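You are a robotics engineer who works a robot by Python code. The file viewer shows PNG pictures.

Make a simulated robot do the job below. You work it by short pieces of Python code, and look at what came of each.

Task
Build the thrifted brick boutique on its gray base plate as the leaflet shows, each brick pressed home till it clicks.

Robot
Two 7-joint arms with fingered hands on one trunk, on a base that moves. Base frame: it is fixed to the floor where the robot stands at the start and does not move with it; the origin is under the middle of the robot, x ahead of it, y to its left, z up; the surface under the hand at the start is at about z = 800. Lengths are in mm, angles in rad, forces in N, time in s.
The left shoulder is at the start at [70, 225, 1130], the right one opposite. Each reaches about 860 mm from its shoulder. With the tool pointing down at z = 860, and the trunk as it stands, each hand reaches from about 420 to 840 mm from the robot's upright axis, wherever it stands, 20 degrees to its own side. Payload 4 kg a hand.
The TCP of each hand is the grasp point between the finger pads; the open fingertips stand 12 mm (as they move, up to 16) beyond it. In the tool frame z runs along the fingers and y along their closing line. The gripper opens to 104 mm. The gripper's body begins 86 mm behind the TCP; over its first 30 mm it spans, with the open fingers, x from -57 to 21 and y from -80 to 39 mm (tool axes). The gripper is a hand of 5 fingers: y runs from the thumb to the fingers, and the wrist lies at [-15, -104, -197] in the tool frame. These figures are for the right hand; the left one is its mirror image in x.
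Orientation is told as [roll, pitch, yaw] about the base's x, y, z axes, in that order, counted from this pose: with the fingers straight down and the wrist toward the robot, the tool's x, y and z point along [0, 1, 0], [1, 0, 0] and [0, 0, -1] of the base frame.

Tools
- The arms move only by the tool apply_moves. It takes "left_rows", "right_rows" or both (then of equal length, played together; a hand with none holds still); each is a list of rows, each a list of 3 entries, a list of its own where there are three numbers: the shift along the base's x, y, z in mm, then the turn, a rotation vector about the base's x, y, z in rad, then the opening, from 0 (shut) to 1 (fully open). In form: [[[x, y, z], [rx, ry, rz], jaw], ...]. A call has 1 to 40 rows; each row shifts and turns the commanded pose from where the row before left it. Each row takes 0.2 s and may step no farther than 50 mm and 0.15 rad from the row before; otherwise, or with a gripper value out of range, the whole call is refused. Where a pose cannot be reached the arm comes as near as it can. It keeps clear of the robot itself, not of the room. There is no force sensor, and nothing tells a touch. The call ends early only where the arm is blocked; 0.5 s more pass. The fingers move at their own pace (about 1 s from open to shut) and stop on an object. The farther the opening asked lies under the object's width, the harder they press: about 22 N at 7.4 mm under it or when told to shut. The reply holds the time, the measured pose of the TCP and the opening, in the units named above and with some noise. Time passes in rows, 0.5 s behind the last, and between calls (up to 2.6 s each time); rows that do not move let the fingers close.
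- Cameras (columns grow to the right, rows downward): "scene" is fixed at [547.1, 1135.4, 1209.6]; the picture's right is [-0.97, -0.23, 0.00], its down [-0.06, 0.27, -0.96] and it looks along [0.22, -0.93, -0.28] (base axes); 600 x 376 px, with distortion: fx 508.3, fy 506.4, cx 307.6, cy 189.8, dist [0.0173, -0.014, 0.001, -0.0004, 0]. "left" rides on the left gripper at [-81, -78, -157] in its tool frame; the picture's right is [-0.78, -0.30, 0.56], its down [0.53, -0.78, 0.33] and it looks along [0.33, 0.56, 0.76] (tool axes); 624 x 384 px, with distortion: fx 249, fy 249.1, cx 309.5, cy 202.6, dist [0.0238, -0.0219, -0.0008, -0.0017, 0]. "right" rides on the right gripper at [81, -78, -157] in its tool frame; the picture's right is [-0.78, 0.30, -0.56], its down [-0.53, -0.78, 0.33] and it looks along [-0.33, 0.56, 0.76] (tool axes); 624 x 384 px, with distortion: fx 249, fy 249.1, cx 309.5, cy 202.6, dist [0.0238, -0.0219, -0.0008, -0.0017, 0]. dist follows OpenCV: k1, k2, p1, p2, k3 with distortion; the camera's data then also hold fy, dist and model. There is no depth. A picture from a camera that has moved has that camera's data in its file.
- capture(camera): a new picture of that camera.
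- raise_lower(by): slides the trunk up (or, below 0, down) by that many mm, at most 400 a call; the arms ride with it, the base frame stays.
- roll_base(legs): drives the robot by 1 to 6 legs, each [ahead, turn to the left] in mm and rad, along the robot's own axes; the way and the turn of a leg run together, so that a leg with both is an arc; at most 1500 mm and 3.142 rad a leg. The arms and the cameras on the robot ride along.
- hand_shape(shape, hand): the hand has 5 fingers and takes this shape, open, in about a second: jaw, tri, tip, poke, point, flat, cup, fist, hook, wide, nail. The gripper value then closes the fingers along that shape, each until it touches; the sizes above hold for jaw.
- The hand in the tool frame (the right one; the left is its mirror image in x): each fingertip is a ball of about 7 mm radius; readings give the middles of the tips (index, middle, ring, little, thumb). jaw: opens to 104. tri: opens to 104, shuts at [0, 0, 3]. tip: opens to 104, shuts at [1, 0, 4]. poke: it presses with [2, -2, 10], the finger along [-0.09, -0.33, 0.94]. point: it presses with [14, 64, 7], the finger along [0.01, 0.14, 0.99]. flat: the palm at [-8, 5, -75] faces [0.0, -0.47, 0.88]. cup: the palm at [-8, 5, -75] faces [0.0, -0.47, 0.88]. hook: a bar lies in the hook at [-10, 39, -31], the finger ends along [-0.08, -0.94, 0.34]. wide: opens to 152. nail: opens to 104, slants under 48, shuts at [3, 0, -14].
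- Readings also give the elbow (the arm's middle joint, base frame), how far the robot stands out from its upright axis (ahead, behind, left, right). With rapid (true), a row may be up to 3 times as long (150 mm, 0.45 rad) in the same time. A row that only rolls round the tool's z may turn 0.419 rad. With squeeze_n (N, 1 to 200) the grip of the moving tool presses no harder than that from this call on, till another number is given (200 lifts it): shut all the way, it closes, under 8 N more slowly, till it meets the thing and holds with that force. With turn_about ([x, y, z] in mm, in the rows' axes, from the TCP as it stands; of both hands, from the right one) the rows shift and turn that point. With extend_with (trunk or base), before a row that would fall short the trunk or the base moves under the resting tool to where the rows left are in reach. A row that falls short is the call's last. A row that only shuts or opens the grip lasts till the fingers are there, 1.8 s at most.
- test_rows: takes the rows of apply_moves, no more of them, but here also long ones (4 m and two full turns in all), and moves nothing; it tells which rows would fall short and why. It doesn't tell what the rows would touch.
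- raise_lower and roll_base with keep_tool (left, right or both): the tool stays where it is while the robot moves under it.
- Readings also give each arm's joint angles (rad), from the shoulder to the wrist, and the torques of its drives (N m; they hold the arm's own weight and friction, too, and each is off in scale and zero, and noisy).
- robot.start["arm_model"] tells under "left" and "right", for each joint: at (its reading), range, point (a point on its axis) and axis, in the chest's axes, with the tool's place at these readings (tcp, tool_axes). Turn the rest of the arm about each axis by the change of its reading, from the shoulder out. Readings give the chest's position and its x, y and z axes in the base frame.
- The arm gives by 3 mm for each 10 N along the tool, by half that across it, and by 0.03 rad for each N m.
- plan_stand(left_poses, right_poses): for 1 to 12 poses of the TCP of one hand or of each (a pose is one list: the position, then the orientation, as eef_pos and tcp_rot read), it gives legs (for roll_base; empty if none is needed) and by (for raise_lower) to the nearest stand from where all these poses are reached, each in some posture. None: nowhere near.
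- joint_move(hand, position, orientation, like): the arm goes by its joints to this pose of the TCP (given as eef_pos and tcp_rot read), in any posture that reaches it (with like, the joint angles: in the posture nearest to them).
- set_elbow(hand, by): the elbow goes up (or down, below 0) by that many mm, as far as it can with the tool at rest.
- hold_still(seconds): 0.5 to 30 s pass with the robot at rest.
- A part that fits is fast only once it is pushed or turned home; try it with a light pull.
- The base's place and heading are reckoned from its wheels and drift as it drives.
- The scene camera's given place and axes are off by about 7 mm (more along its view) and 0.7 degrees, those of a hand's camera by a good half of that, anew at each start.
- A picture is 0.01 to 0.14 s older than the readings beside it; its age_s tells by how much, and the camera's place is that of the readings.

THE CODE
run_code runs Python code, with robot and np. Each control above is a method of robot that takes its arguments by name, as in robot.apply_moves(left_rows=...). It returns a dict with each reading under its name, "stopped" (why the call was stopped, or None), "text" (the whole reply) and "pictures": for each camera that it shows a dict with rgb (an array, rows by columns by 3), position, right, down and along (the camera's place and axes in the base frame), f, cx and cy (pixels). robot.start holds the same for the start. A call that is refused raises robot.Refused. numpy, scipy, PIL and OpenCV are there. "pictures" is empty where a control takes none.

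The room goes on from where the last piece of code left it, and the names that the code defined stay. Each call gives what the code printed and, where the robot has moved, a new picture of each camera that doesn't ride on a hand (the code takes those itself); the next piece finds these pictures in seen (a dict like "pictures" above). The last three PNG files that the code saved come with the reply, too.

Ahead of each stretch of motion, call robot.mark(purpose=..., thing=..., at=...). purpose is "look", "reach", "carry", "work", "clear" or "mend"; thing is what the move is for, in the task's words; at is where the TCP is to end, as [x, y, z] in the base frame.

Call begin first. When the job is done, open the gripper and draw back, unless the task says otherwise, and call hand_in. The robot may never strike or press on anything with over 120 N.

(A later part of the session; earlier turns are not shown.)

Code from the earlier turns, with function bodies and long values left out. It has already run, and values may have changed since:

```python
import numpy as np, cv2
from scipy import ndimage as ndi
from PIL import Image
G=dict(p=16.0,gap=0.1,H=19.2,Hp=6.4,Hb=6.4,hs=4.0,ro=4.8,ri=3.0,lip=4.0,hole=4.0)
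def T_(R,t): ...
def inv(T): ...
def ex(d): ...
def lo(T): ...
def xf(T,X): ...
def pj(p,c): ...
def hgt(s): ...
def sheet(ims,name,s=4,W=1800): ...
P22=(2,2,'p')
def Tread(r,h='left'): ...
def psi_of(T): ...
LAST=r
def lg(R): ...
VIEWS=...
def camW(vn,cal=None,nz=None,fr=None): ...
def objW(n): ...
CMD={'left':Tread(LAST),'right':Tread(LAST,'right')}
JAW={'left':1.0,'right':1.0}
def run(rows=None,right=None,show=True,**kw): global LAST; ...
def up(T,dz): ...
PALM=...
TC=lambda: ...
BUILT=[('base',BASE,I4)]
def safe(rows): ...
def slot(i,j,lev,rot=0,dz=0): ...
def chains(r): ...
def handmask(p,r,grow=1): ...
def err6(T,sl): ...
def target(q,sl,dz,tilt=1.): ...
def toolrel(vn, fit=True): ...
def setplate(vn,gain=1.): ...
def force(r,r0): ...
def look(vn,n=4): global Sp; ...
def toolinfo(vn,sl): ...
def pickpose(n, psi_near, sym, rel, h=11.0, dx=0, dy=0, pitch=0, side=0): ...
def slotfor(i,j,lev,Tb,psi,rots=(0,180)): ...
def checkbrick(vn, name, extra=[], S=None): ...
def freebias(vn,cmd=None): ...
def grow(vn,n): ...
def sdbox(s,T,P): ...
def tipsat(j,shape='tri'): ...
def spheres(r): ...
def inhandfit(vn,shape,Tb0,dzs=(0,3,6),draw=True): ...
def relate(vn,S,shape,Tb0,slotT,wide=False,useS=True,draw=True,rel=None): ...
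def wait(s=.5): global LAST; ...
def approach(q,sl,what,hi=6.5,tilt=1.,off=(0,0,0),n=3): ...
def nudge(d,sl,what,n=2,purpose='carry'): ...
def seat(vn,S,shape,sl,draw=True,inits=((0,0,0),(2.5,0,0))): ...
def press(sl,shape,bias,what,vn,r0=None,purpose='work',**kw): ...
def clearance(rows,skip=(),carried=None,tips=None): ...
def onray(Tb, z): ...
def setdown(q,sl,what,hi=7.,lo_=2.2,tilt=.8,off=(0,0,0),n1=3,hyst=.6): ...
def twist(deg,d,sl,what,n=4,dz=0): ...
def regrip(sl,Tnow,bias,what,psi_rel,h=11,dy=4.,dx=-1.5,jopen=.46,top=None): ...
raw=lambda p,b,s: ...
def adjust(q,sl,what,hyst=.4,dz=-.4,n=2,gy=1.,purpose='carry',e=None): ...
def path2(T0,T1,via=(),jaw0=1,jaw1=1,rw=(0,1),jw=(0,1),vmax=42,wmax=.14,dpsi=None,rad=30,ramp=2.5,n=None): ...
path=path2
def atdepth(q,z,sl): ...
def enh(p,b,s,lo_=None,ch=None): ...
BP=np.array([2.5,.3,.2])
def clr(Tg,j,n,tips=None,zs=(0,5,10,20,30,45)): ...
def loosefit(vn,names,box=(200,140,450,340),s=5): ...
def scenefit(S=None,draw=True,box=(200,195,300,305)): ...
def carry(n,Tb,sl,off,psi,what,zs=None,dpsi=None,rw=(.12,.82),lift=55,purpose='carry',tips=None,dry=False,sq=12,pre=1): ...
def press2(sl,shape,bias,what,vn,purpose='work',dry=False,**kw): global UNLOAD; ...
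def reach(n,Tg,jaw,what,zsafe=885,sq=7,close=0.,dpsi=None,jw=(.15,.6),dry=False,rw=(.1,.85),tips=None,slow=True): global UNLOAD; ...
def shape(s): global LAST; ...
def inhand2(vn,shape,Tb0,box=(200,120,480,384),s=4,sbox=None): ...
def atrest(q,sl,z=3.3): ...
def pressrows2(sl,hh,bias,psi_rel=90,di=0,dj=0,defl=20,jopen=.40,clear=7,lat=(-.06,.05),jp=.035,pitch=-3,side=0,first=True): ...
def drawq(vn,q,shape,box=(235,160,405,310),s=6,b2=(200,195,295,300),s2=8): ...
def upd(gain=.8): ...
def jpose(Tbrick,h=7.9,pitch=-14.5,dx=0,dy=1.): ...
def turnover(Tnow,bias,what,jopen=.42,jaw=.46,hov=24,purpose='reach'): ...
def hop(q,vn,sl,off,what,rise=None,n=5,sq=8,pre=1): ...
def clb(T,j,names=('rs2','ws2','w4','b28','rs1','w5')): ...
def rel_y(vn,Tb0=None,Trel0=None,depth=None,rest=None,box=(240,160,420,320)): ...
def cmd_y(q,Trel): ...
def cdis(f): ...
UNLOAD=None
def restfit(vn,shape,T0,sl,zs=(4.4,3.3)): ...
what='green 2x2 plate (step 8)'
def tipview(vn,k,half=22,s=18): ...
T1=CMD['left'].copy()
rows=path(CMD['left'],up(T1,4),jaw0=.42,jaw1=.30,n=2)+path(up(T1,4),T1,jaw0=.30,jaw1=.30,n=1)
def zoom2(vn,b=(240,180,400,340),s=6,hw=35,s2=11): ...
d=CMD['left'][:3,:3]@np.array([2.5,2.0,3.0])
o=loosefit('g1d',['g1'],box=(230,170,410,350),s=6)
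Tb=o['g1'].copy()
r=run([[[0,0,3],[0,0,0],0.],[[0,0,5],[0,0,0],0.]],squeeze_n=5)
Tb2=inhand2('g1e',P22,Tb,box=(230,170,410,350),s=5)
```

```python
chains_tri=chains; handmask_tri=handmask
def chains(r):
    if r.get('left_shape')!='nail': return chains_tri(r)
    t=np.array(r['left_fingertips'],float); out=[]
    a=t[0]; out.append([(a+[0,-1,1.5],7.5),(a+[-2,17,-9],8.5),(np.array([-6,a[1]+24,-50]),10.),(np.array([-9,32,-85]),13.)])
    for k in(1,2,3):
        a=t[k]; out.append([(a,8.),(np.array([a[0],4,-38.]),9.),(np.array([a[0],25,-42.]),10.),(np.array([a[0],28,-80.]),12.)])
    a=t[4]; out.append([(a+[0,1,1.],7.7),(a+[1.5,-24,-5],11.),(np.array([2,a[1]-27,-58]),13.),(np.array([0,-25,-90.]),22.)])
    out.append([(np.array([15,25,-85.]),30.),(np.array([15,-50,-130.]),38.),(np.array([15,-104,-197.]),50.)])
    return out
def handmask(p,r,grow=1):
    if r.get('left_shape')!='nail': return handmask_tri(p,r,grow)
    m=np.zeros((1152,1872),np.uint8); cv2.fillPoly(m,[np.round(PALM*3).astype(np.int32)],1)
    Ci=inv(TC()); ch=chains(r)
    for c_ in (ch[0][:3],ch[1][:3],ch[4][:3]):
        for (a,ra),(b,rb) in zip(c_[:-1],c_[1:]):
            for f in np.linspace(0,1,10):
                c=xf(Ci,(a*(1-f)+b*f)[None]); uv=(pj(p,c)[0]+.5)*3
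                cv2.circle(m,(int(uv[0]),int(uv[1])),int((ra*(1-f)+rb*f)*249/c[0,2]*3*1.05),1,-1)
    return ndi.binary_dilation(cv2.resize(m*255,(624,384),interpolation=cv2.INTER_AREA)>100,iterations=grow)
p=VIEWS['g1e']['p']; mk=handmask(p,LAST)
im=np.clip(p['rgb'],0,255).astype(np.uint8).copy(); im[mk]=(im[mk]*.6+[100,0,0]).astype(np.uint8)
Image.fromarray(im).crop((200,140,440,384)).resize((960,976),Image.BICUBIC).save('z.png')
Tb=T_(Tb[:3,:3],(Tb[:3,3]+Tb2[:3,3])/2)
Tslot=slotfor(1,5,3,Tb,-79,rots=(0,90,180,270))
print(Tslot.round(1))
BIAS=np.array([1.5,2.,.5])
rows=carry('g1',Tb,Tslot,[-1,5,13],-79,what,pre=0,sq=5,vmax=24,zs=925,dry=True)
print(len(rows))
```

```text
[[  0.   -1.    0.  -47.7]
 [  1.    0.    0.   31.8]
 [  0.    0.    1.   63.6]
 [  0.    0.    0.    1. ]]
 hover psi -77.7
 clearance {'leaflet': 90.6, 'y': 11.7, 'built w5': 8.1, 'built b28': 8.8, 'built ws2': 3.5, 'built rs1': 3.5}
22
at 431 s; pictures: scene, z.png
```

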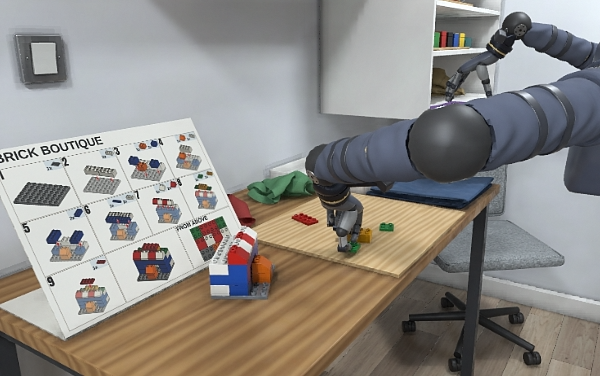

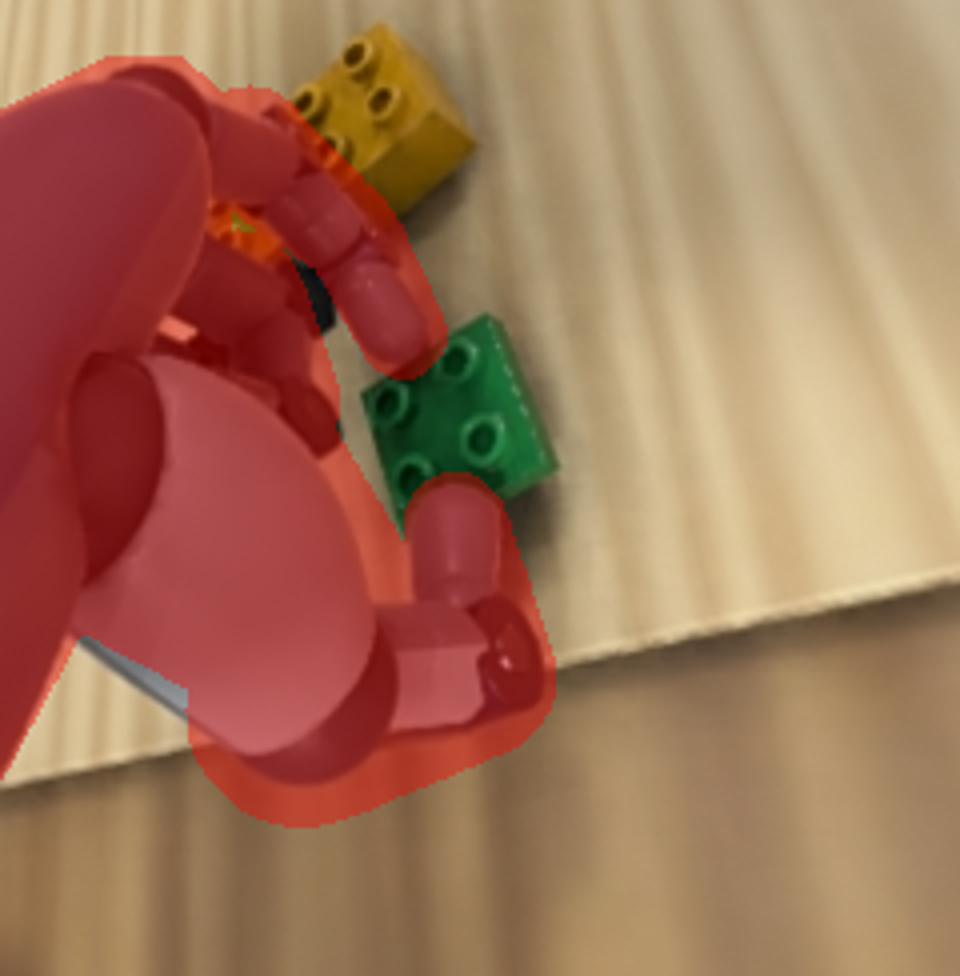

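```python
carry('g1',Tb,Tslot,[-1,7,13],-79,what,pre=0,sq=5,vmax=24,zs=930)
look('g1f')
q=relate('g1f',Sp,P22,Tb,Tslot); toolinfo('g1f',Tslot)
D=inv(Tslot)@toolrel('g1f')@Tb; print('by Tb',D[:3,3].round(2),np.degrees(lg(D[:3,:3])).round(2))
```

```text
hover psi -77.7
 clearance {'leaflet': 89.1, 'y': 11.7, 'built w5': 8.1, 'built b28': 9.8, 'built ws2': 5.5, 'built rs1': 5.5}
t 436.0 stopped None tcp [886.2 422.2 874.8] psi -77.2 err [ 3.21  0.95 -1.49  0.17 -0.68  0.51] w 26.3 trunk 1131.2
23 rows; tips [[-2.5, 19.6, -12.9], [9.3, -2.1, -56.1], [24.8, -5.7, -63.3], [36.6, -6.5, -68.7], [-2.2, -21.5, -15.4]]
 hand cam: [ 5.72  0.97 13.82  0.93 -2.04  0.92] cost 0.51 structure cost 0.43 it 1
 scene   : [ 6.21  1.48 13.53  0.75 -1.18  1.59] cost 0.97 n 183
 fused   : [ 5.99  0.75 13.36  0.89 -2.01  0.96] sd [0.28 0.31 0.52] | in hand [-3.06 -0.99 -1.92] | plate [ 0.11  0.95 -1.35  0.27]
 tool [ 0.18  9.11 11.5 ] minus cmd [0.75 1.07 0.24]
by Tb [ 6.06  0.23 12.7 ] [-0.04 -0.76  0.17]
at 436 s; pictures: scene, fit.png
```

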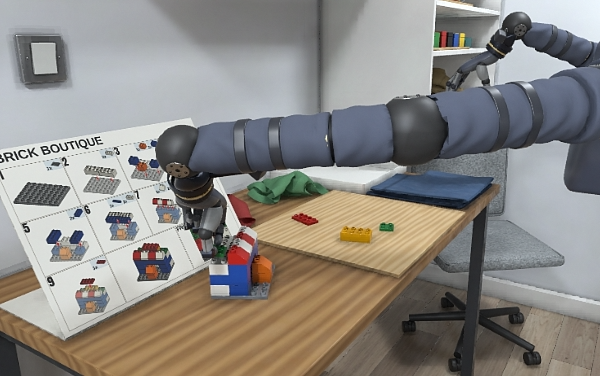

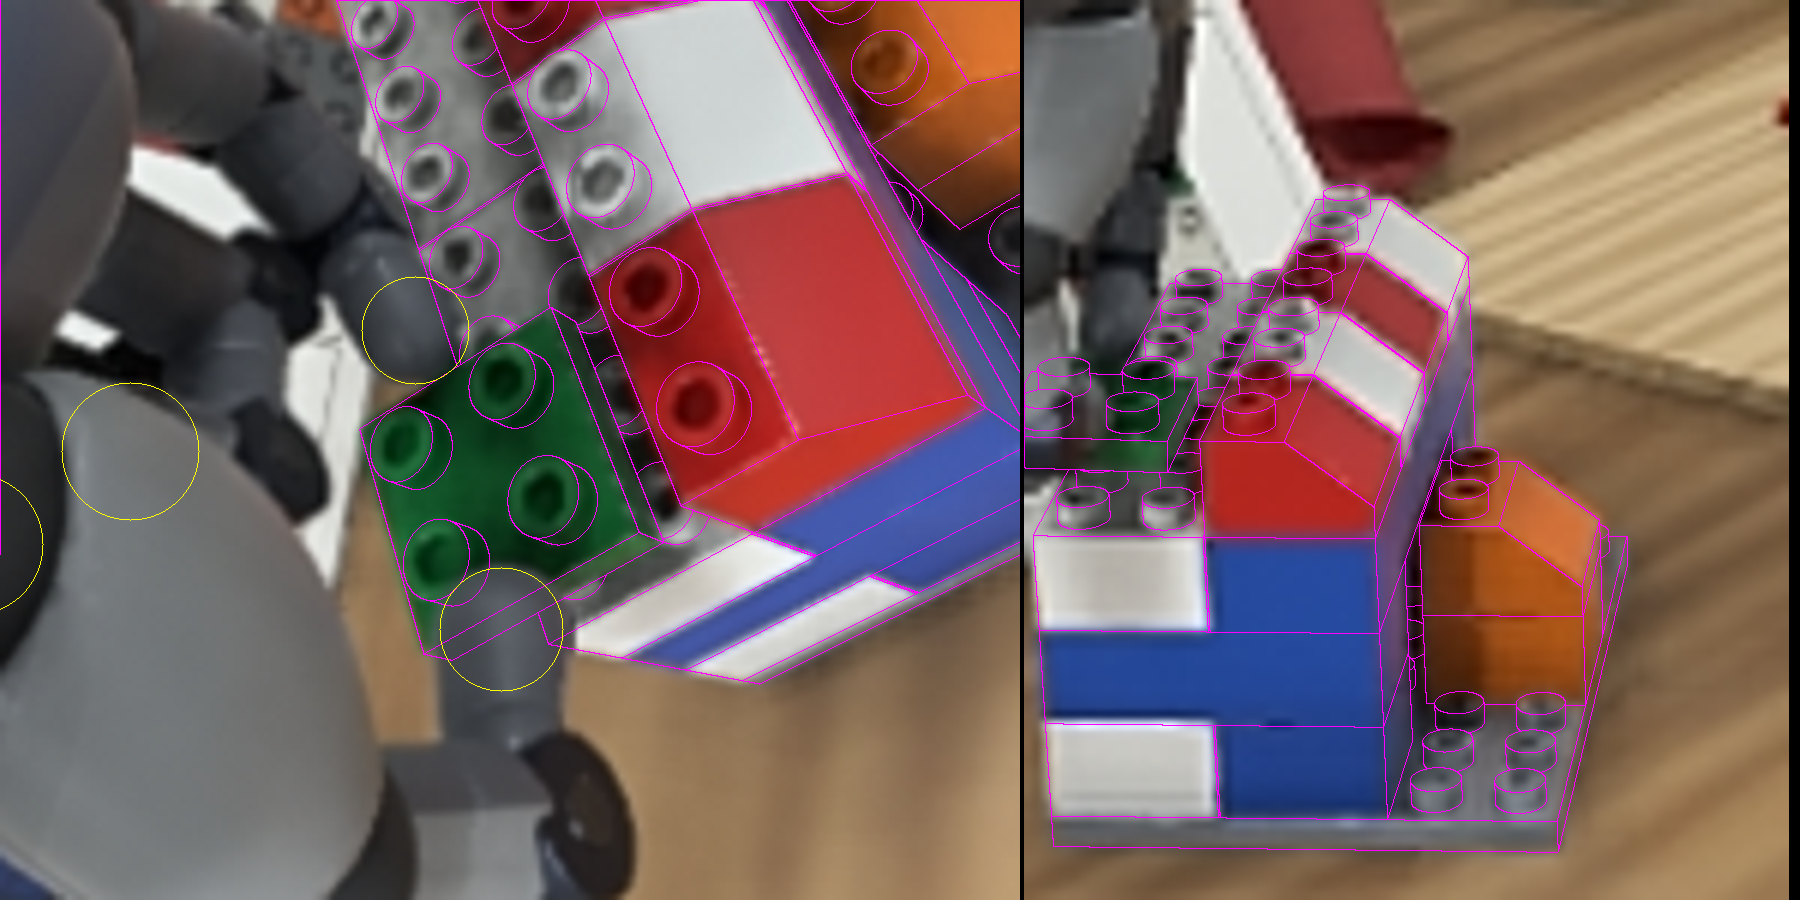

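```python
def qmix(q,vn,Tb,w=.5):
    Tt=toolrel(vn); A=q['T']; B=Tt@Tb
    T=A@ex(lo(inv(A)@B)*w)
    return dict(T=T,Tb=inv(Tt)@T,e=err6(T,Tslot))
qm=qmix(q,'g1f',Tb); print(qm['e'])
T1=target(qm,Tslot,5.8,0.8)
rows=path(CMD['left'],T1,jaw0=0,jaw1=0,n=4); safe(rows)
robot.mark(purpose='carry',thing=what,at=T1[:3,3].tolist()); r=run(rows)
look('g1g')
q=relate('g1g',Sp,P22,qm['Tb'],Tslot); toolinfo('g1g',Tslot)
D=inv(Tslot)@toolrel('g1g')@Tb; print('by Tb',D[:3,3].round(2),np.degrees(lg(D[:3,:3])).round(2))
```

```text
[ 6.03  0.49 13.03  0.42 -1.39  0.56]
t 437.1 stopped None tcp [880.2 420.2 869.4] psi -77.8 err [ 3.04  0.67  0.39 -0.04 -0.33  0.45] w 25.6 trunk 1131.2
 hand cam: [ 1.17  0.24  6.48 -0.3  -1.69 -1.78] cost 0.35 structure cost 0.41 it 2
 scene   : [ 0.94  0.11  6.34 -0.01 -0.57 -1.54] cost 0.63 n 161
 fused   : [ 1.06  0.33  6.65 -0.26 -1.57 -1.77] sd [0.25 0.26 0.47] | in hand [-2.63 -1.36 -1.83] | plate [-0.69  2.02 -0.06  0.3 ]
 tool [1.03 3.7  4.82] minus cmd [1.45 0.89 0.85]
by Tb [ 0.68 -0.57  6.09] [-0.6   0.58 -0.41]
at 437 s; pictures: scene, fit.png
```

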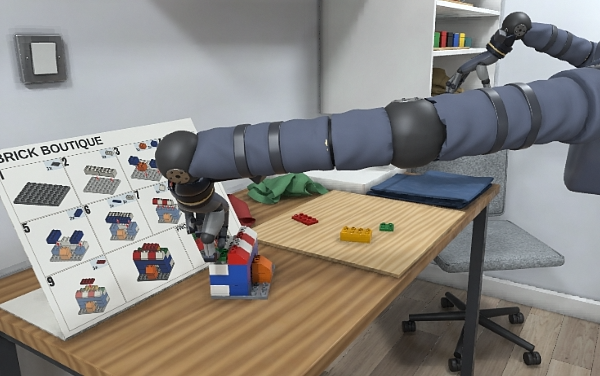

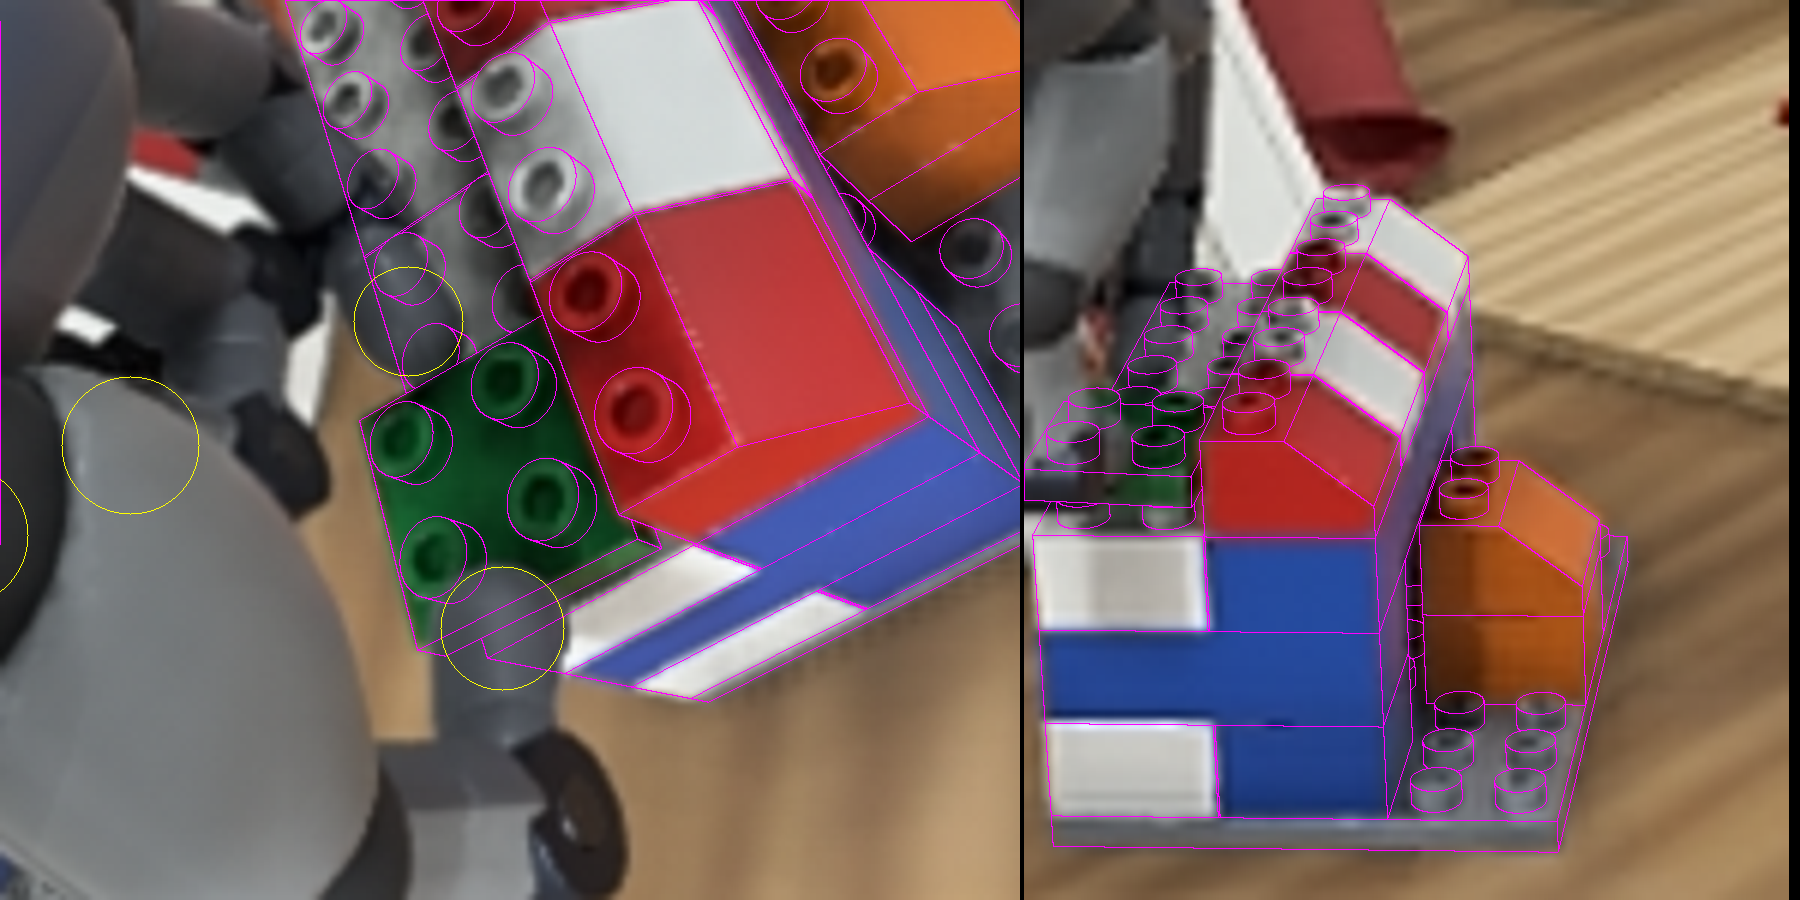

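```python
adjust(q,Tslot,what,hyst=.0,dz=-3.5,n=3,e=np.array([1.0,.1,6.5,0,0,-1.35]))
look('g1h')
q=relate('g1h',Sp,P22,q['Tb'],Tslot); toolinfo('g1h',Tslot)
o=restfit('g1h',P22,q['T'],Tslot); print(LAST['left_fingertips'])
```

```text
t 438.0 stopped None tcp [878.8 420.7 866.7] psi -76.7 err [ 2.58  1.4   1.19  0.03 -0.38  0.25] w 25.7 trunk 1131.3
 hand cam: [ 0.51  1.43  4.09 -0.95  1.22 -1.13] cost 0.38 structure cost 0.37 it 2
 scene   : [ 0.17  0.96  4.26 -1.07  4.42 -0.37] cost 0.60 n 154
 fused   : [ 0.05  1.8   4.88 -0.93  1.81 -1.08] sd [0.29 0.26 0.49] | in hand [-3.09 -1.51 -2.75] | plate [-1.04  0.47 -0.05  0.13]
 tool [-0.35  3.17  2.13] minus cmd [1.6  2.37 1.66]
g1h z 4.4 [ 0.41  1.64  4.4  -0.    0.   -0.75] cost 0.395 1593
g1h z 3.3 [ 1.06  1.15  3.3  -0.    0.   -1.13] cost 0.380 1580
[[-2.3, 19.9, -13.9], [9.3, -2.1, -56.1], [25.4, -5.3, -64.6], [36.6, -6.5, -68.7], [-1.5, -21.6, -14.1]]
at 438 s; pictures: scene, fit.png
```

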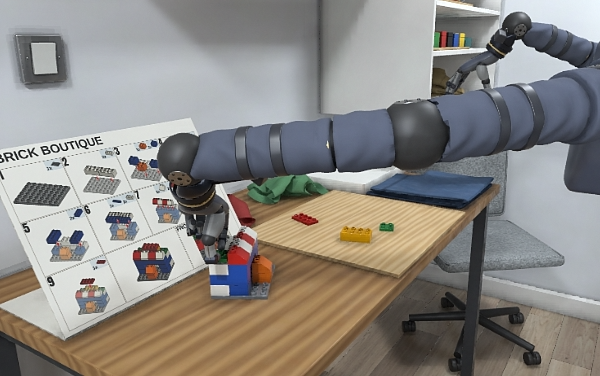

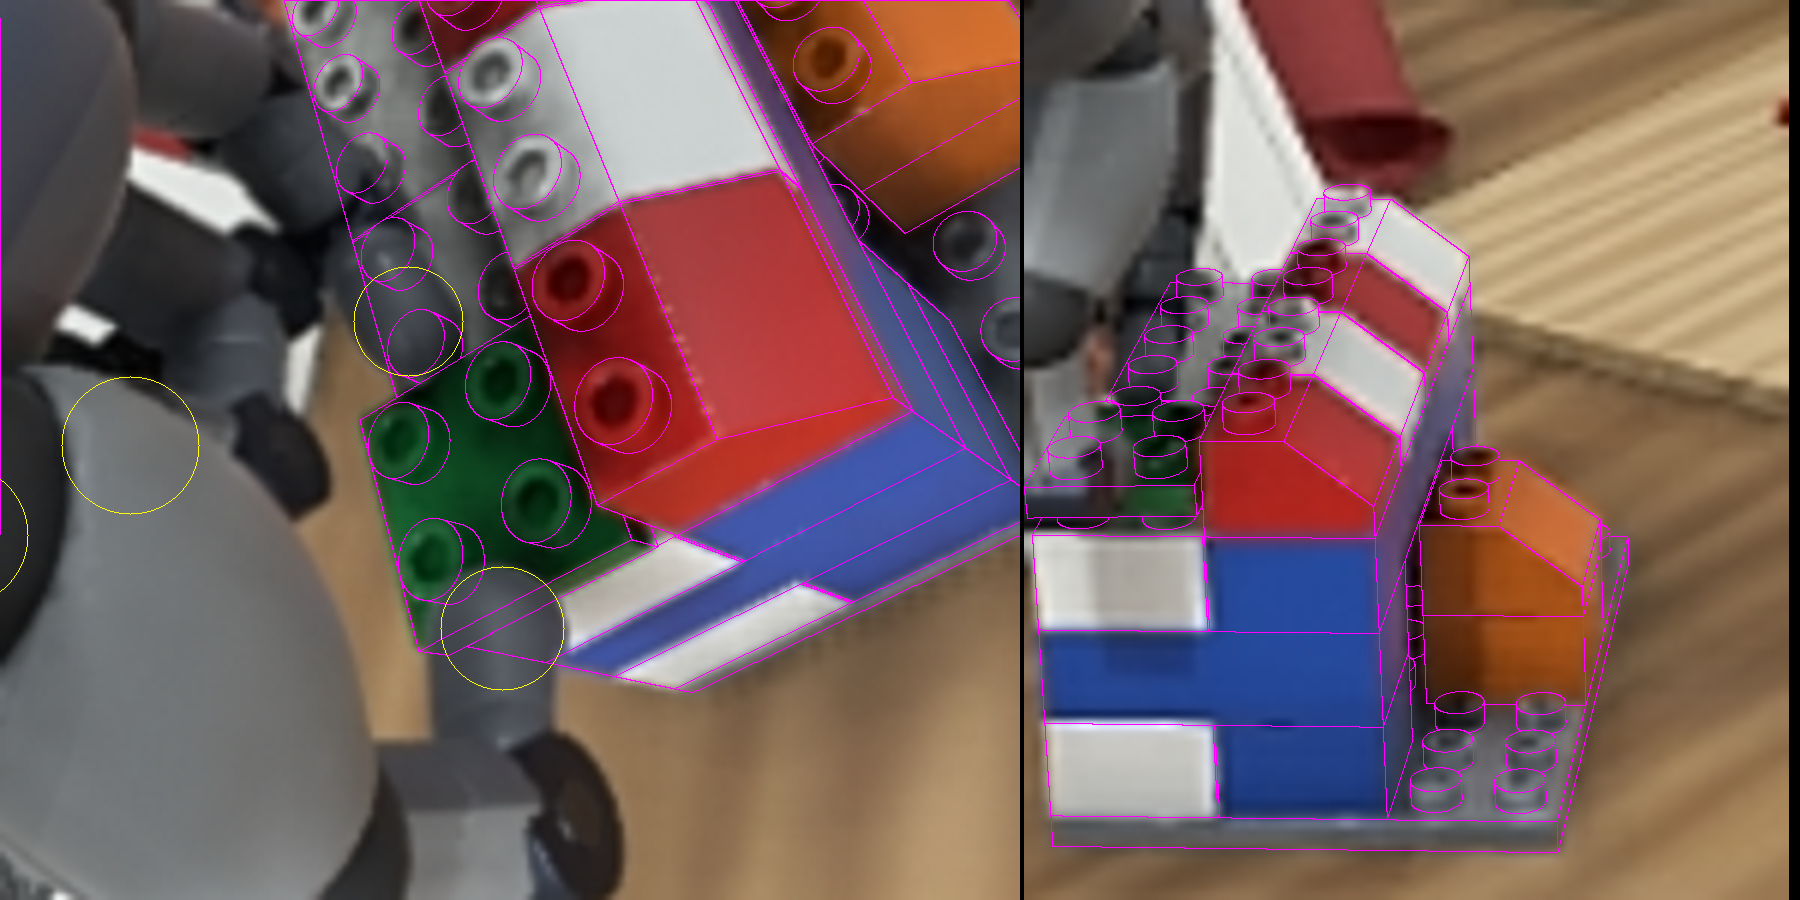

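```python
adjust(q,Tslot,what,hyst=.15,dz=-0.5,n=2,e=np.array([.34,1.5,4.4,0,0,-.8]))
look('g1i')
q=relate('g1i',Sp,P22,q['Tb'],Tslot); toolinfo('g1i',Tslot)
o=restfit('g1i',P22,q['T'],Tslot); print(LAST['left_fingertips'])
```

```text
t 438.8 stopped None tcp [878.2 420.2 865. ] psi -76.0 err [ 1.98  2.53 -0.01  0.05 -0.43  0.13] w 26.3 trunk 1131.3
 hand cam: [ 0.28 -0.31  2.69 -0.25  1.66  0.34] cost 0.39 structure cost 0.39 it 0
 scene   : [-0.69 -1.44  3.27 -0.09  4.22  1.31] cost 0.84 n 154
 fused   : [-0.57  0.41  4.19 -0.11  2.21  0.48] sd [0.32 0.29 0.53] | in hand [-3.79 -1.51 -3.17] | plate [ 0.43  0.38 -0.43  1.16]
 tool [1.03 3.26 1.02] minus cmd [1.95 2.67 1.05]
g1i z 4.4 [-0.66  0.49  4.4   0.    0.    1.18] cost 0.460 1542
g1i z 3.3 [ 0.02 -0.02  3.3   0.    0.    0.91] cost 0.430 1521
[[-2.3, 19.9, -13.9], [9.3, -2.1, -56.1], [25.4, -5.3, -64.6], [36.6, -6.5, -68.7], [-2.2, -21.9, -15.3]]
at 439 s; pictures: scene, fit.png
```

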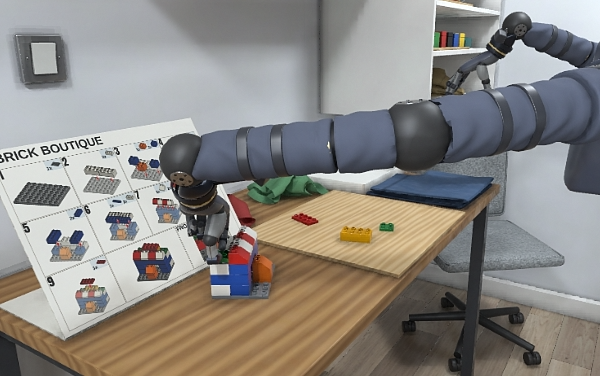

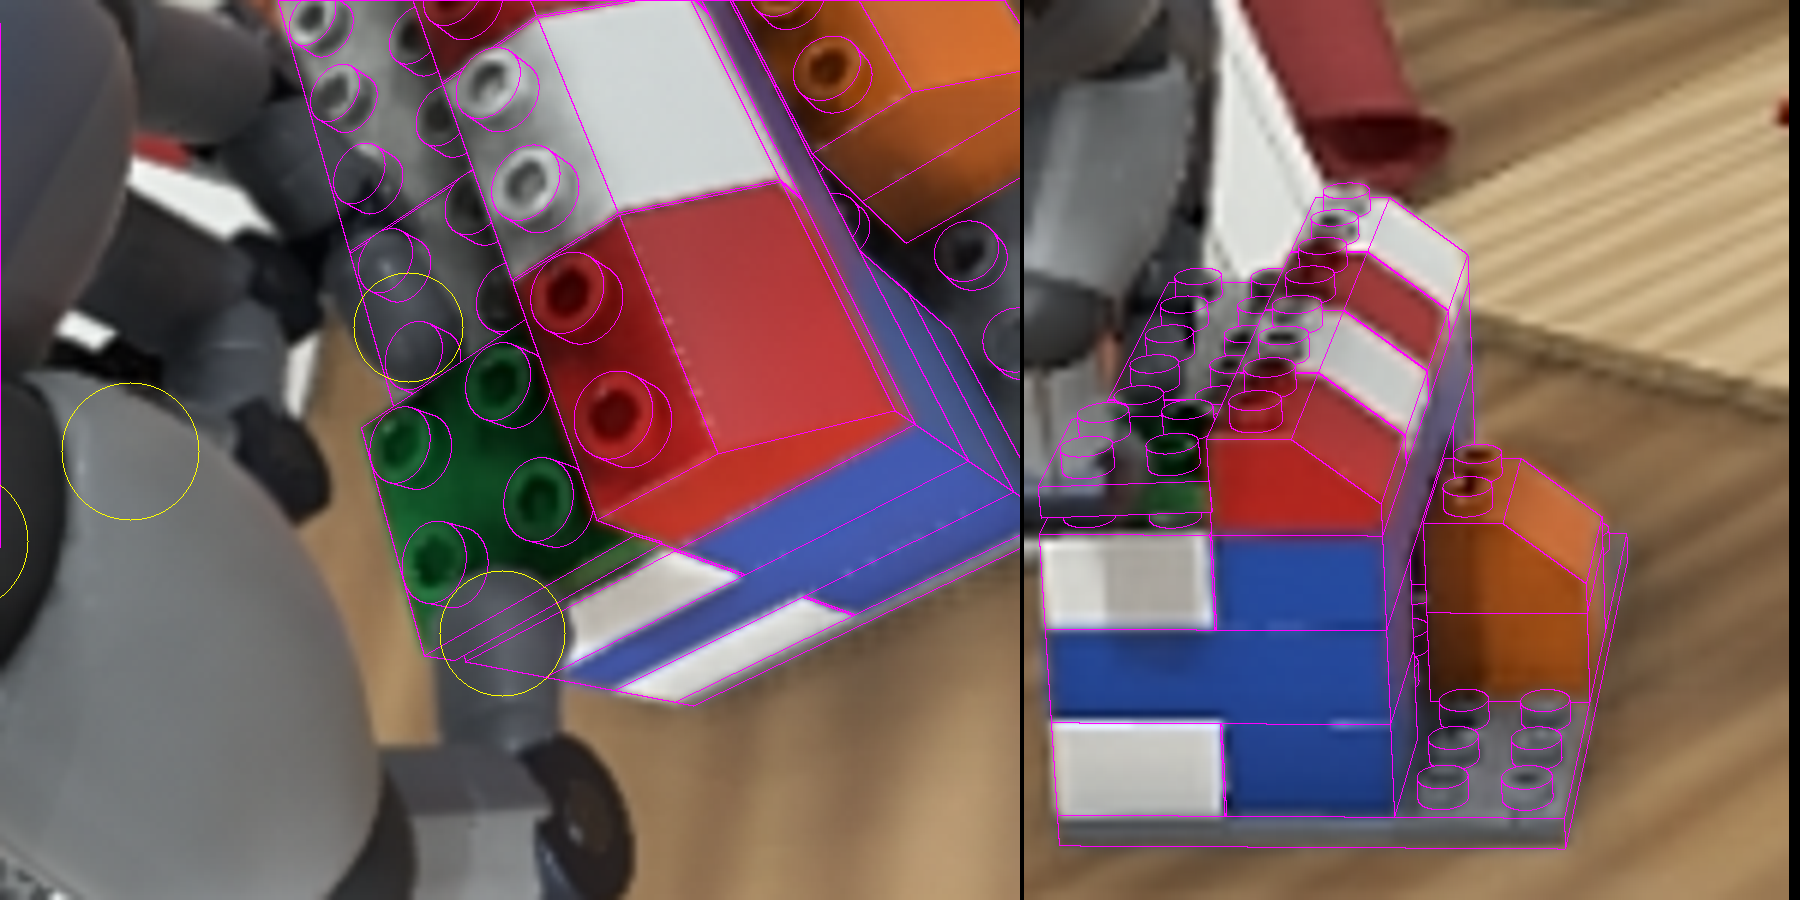

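```python
S0slot=slot(1,5,3,0)
rows,Tp=pressrows2(S0slot,hgt(P22)+G['hs']-16.5,np.array([1.8,2.0,1.0]),psi_rel=0,di=.5,dj=2.7,defl=21,pitch=-1,jp=.0,jopen=.33,lat=(-.04,.15))
for r_ in rows: print(np.round(r_[0],1),np.round(r_[1],3),r_[2])
up_rows=rows[:-5]; safe(rows)
robot.mark(purpose='reach',thing=what,at=(CMD['left'][:3,3]+np.sum([r_[0] for r_ in up_rows],axis=0)).tolist())
r=run(up_rows,squeeze_n=200)
look('g1j')
q=relate('g1j',Sp,P22,None,Tslot,rel=[up(Tslot,3.3)]); toolinfo('g1j',S0slot)
o=restfit('g1j',P22,q['T'],Tslot)
print('tips slot',xf(inv(S0slot)@toolrel('g1j'),np.array(LAST['left_fingertips'])[[0,4]]).round(1).tolist())
```

```text
[0 0 0] [0 0 0] 0.33
[0.  0.  4.1] [0. 0. 0.] 0.33
[0.  0.  5.8] [0. 0. 0.] 0.33
[0.  0.  4.1] [0. 0. 0.] 0.33
[-0.2  0.5 -1.5] [-0.01 -0.01 -0.02] 0.33
[-0.2  0.5 -1.5] [-0.01 -0.01 -0.02] 0.33
[0 0 0] [0 0 0] 0.0
[ 0.  0. -5.] [0. 0. 0.] 0.0
[-0.2  0.6 -5. ] [0. 0. 0.] 0.0
[-0.3  0.9 -7.5] [0. 0. 0.] 0.0
[-0.3  0.9 -7.5] [0. 0. 0.] 0.0
[-0.2  0.6 -5. ] [0. 0. 0.] 0.0
t 443.1 stopped None tcp [879.8 420.3 876.7] psi -78.1 err [ 4.08  1.56  0.62 -0.03 -0.3   0.43] w 0.0 trunk 1131.2
 hand cam: [ 1.2  -1.69  0.64 -1.35  1.11 -0.89] cost 0.41 structure cost 0.40 it 1
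 scene   : [-0.01 -3.57  2.05 -0.51  1.91 -0.51] cost 1.05 n 305
 fused   : [-0.11 -0.43  3.19 -0.86  1.76 -0.98] sd [0.3  0.27 0.48] | in hand [-4.83  0.22  8.48] | plate [ 1.2   0.48 -1.03  1.27]
 tool [ 0.09  4.66 11.71] minus cmd [3.64 2.79 0.67]
g1j z 4.4 [-0.78 -0.59  4.4  -0.   -0.   -3.83] cost 0.502 913
g1j z 3.3 [ 0.28 -0.51  3.3  -0.   -0.   -1.3 ] cost 0.436 916
tips slot [[4.0, 0.5, 24.8], [-7.4, 3.3, 26.2]]
at 443 s; pictures: scene, fit.png
```

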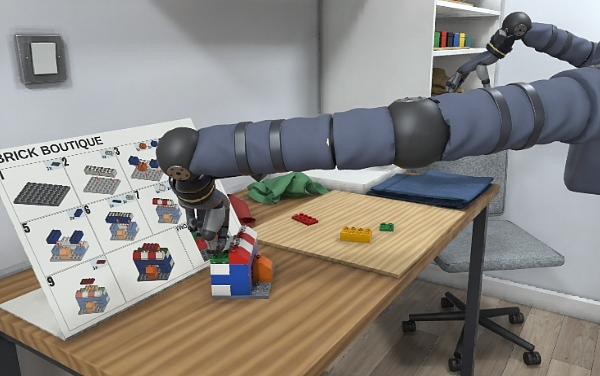

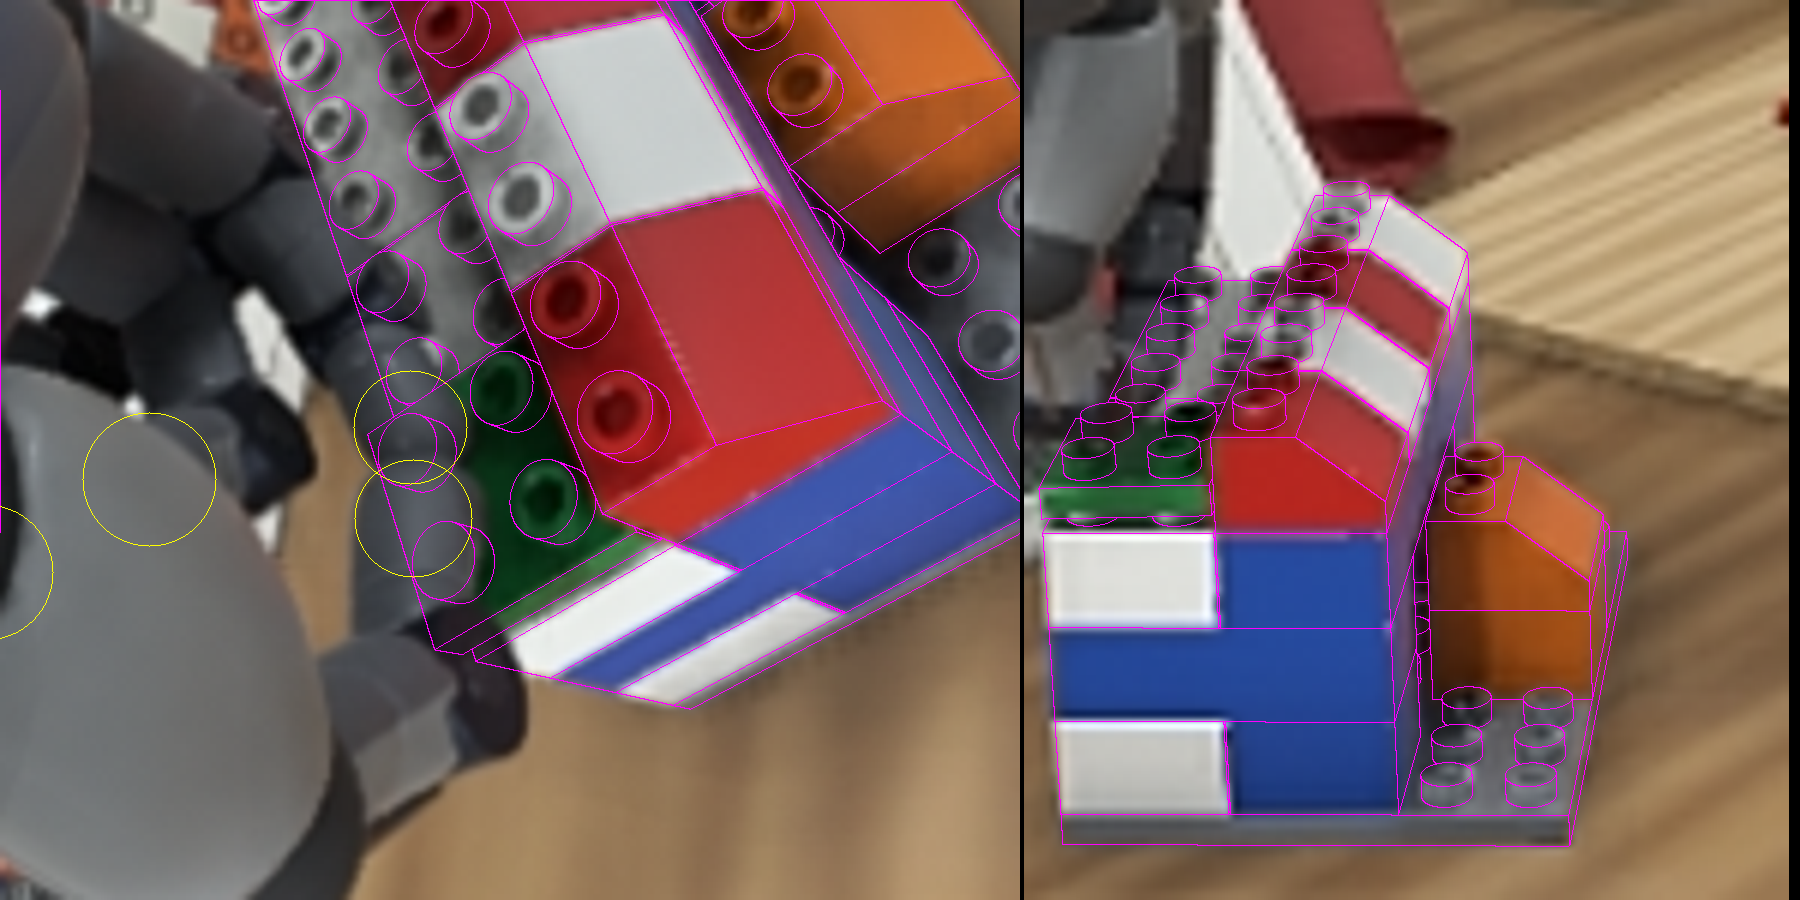

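```python
Wb=objW('base')
def pressnow(dslot,dz0,defl,lat,what,vn,sl,shp,purpose='work',j=None):
    global UNLOAD
    j=JAW['left'] if j is None else j
    d=objW('base')[:3,:3]@np.r_[dslot,0]; d[2]=-dz0
    T0=CMD['left'].copy(); Tm=T0.copy(); Tm[:3,3]+=d
    Tp=up(Tm,-(defl+4)); Tp[:2,3]+=np.array(lat)*defl
    rows=path(T0,Tm,jaw0=j,jaw1=j,n=1)+path(Tm,Tp,jaw0=j,jaw1=j,n=4); safe(rows); r0=LAST
    robot.mark(purpose=purpose,thing=what,at=Tp[:3,3].tolist())
    r=run(rows,squeeze_n=200); print(' tips',r['left_fingertips'][:2],r['left_fingertips'][4],'force',force(r,r0)[0])
    UNLOAD=up(Tm,dz0+1)
    look(vn); grow(vn,1); e=seat(vn,Sp,shp,sl); toolinfo(vn,sl); return e
e=pressnow([1.6,-2.1],2.0,21,(-.04,.13),what,'g1k',S0slot,P22)
zoom2('g1k',b=(250,190,400,330))
```

```text
t 444.6 stopped None tcp [876.1 419.8 866.2] psi -77.8 err [ 2.96  0.32 17.12 -1.02 -0.86  0.73] w 0.0 trunk 1132.0
 tips [[-5.0, 3.1, -15.5], [7.2, -1.8, -59.6]] [-2.3, -6.6, -16.8] force [ 2.62  1.53 28.04]
 seat (hand cam): z -0.36 tilt -0.9 1.9 corners [ 0.42 -0.09 -0.63 -1.13] cost 0.47 n 522 structure 0.40 plate [ 1.76  0.71 -0.39  1.23]
 seat (scene)   : z -0.24 tilt 0.4 1.7 n 220
 tool [0.79 2.39 1.78] minus cmd [ 4.13  0.91 17.74]
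at 445 s; pictures: scene, fit.png, z.png
```

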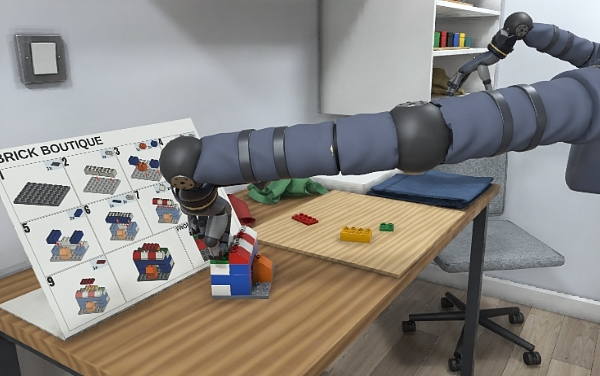

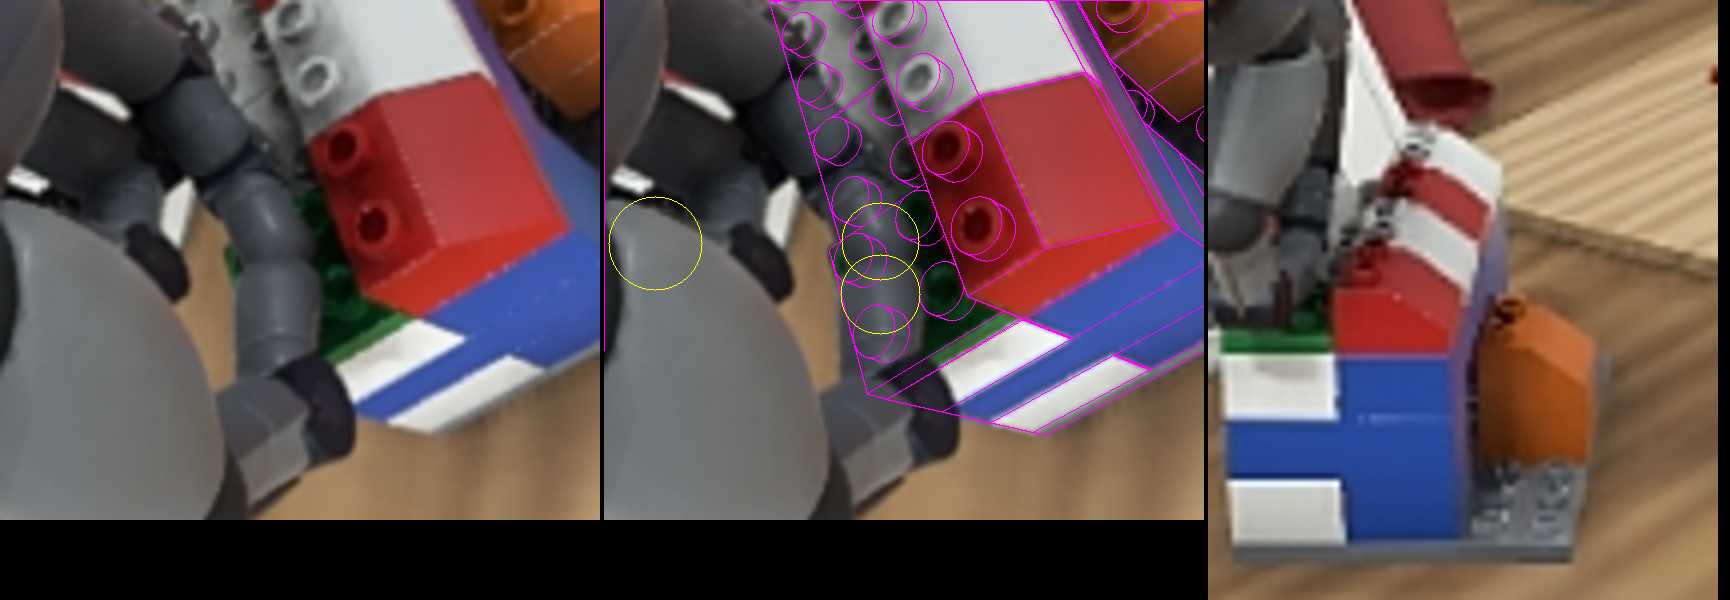

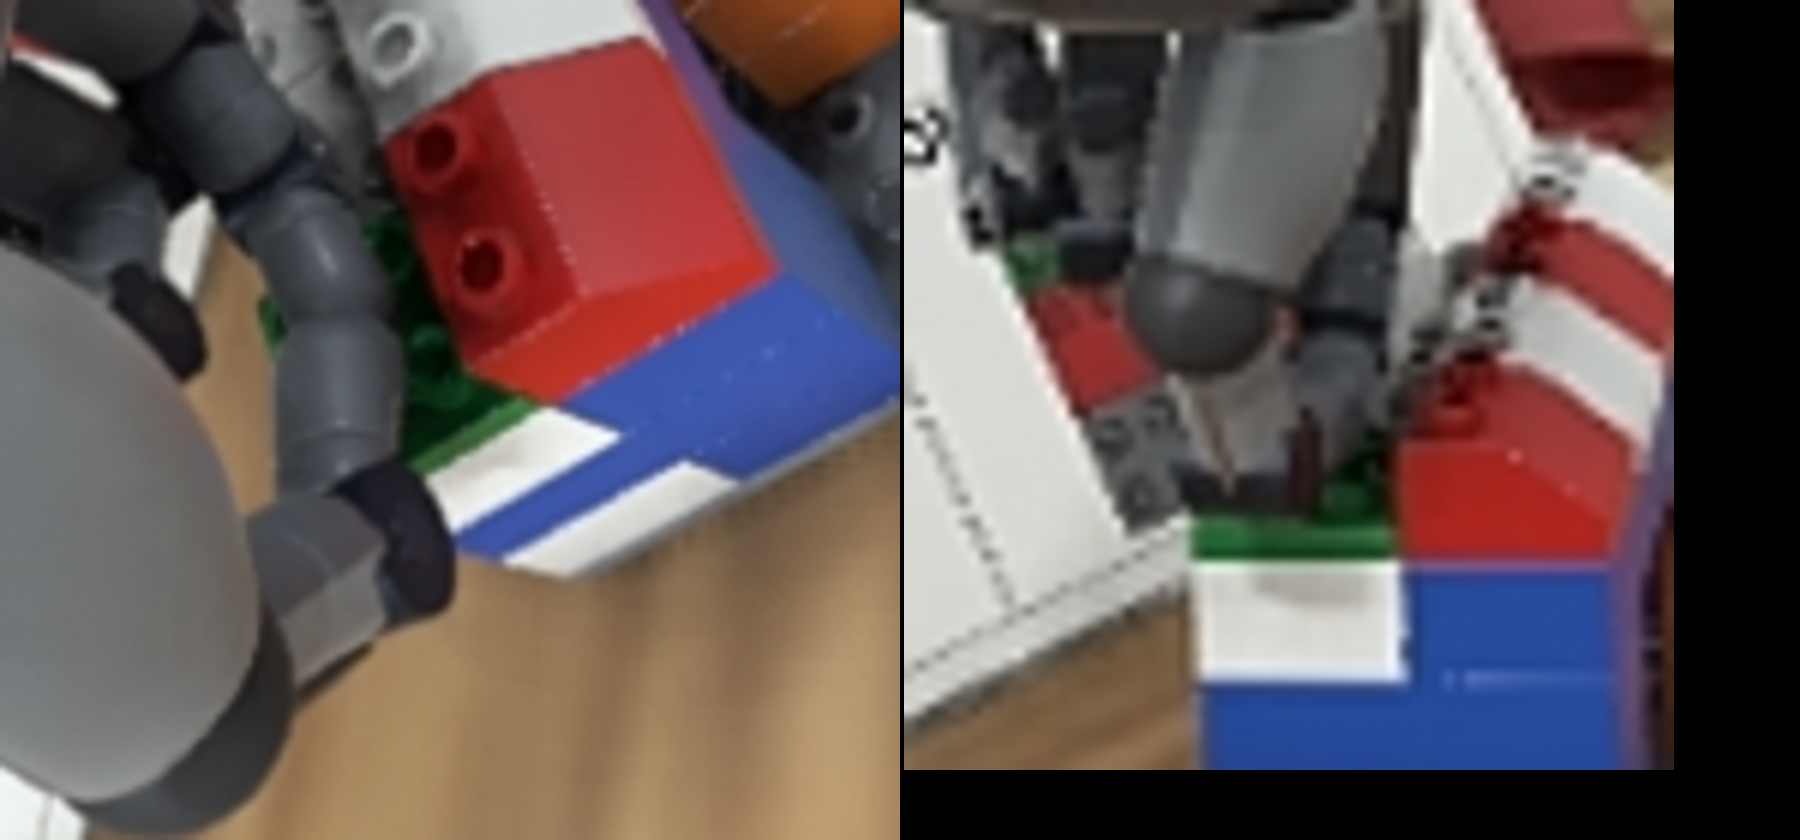

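```python
BUILT.append(('g1',P22,S0slot)); setplate('g1k',.5)
def nailtips(w=36):
    y=w/2+7
    return dict(left_fingertips=[[-2,y-1,-13.7],[9,-3,-50],[25,-6,-58],[36,-8,-63],[-1.8,-y-1,-15.2]],left_shape='nail')
BP0=BP.copy(); BP=np.array([5.3,1.8,0.3])
Tg=pickpose('g2',-87,90,0,h=-0.7,dx=2,dy=1)
print(Tg.round(1),psi_of(Tg))
r=reach('g2',Tg,.33,what,zsafe=935,close=None,sq=5,jw=(.3,.8),rw=(.2,.9),tips=nailtips())
look('g2a')
o=loosefit('g2a',['g2'],box=(230,170,410,350),s=5)
print('tips in plate frame',xf(inv(o['g2']),np.array(r['left_fingertips'])[[0,4]]).round(1).tolist(), np.degrees(lg(o['g2'][:3,:3]@np.diag([1,-1,-1]))))
```

```text
[[  1.    0.1   0.  634.3]
 [  0.1  -1.    0.   58.3]
 [  0.    0.   -1.  812.4]
 [  0.    0.    0.    1. ]] -86.59951449014603
 clearance {'leaflet': 94.4, 'built w5': 8.7, 'built b28': 12.9, 'built ws2': 3.5, 'built rs1': 7.0, 'built rs2': 5.2}
t 449.2 stopped None tcp [631.   56.5 811.5] psi -85.9 err [ 1.97  0.04 -0.56  0.08 -0.4   0.71] w 34.1 trunk 1129.1
21 rows; tips [[-2.1, 23.8, -14.3], [7.6, -3.6, -47.1], [24.7, -6.8, -55.2], [35.8, -8.6, -62.1], [-1.8, -25.1, -14.9]]
g2 in tool [-0.19 -2.32  1.5 ] vs map [-2.79  2.49 -1.36  0.06 -0.08  0.06] cost 0.43 n 1887
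tips in plate frame [[-1.7, -26.2, 15.8], [-1.9, 22.7, 16.4]] [-0.06 -0.31  0.62]
at 449 s; pictures: scene, fit.png
```

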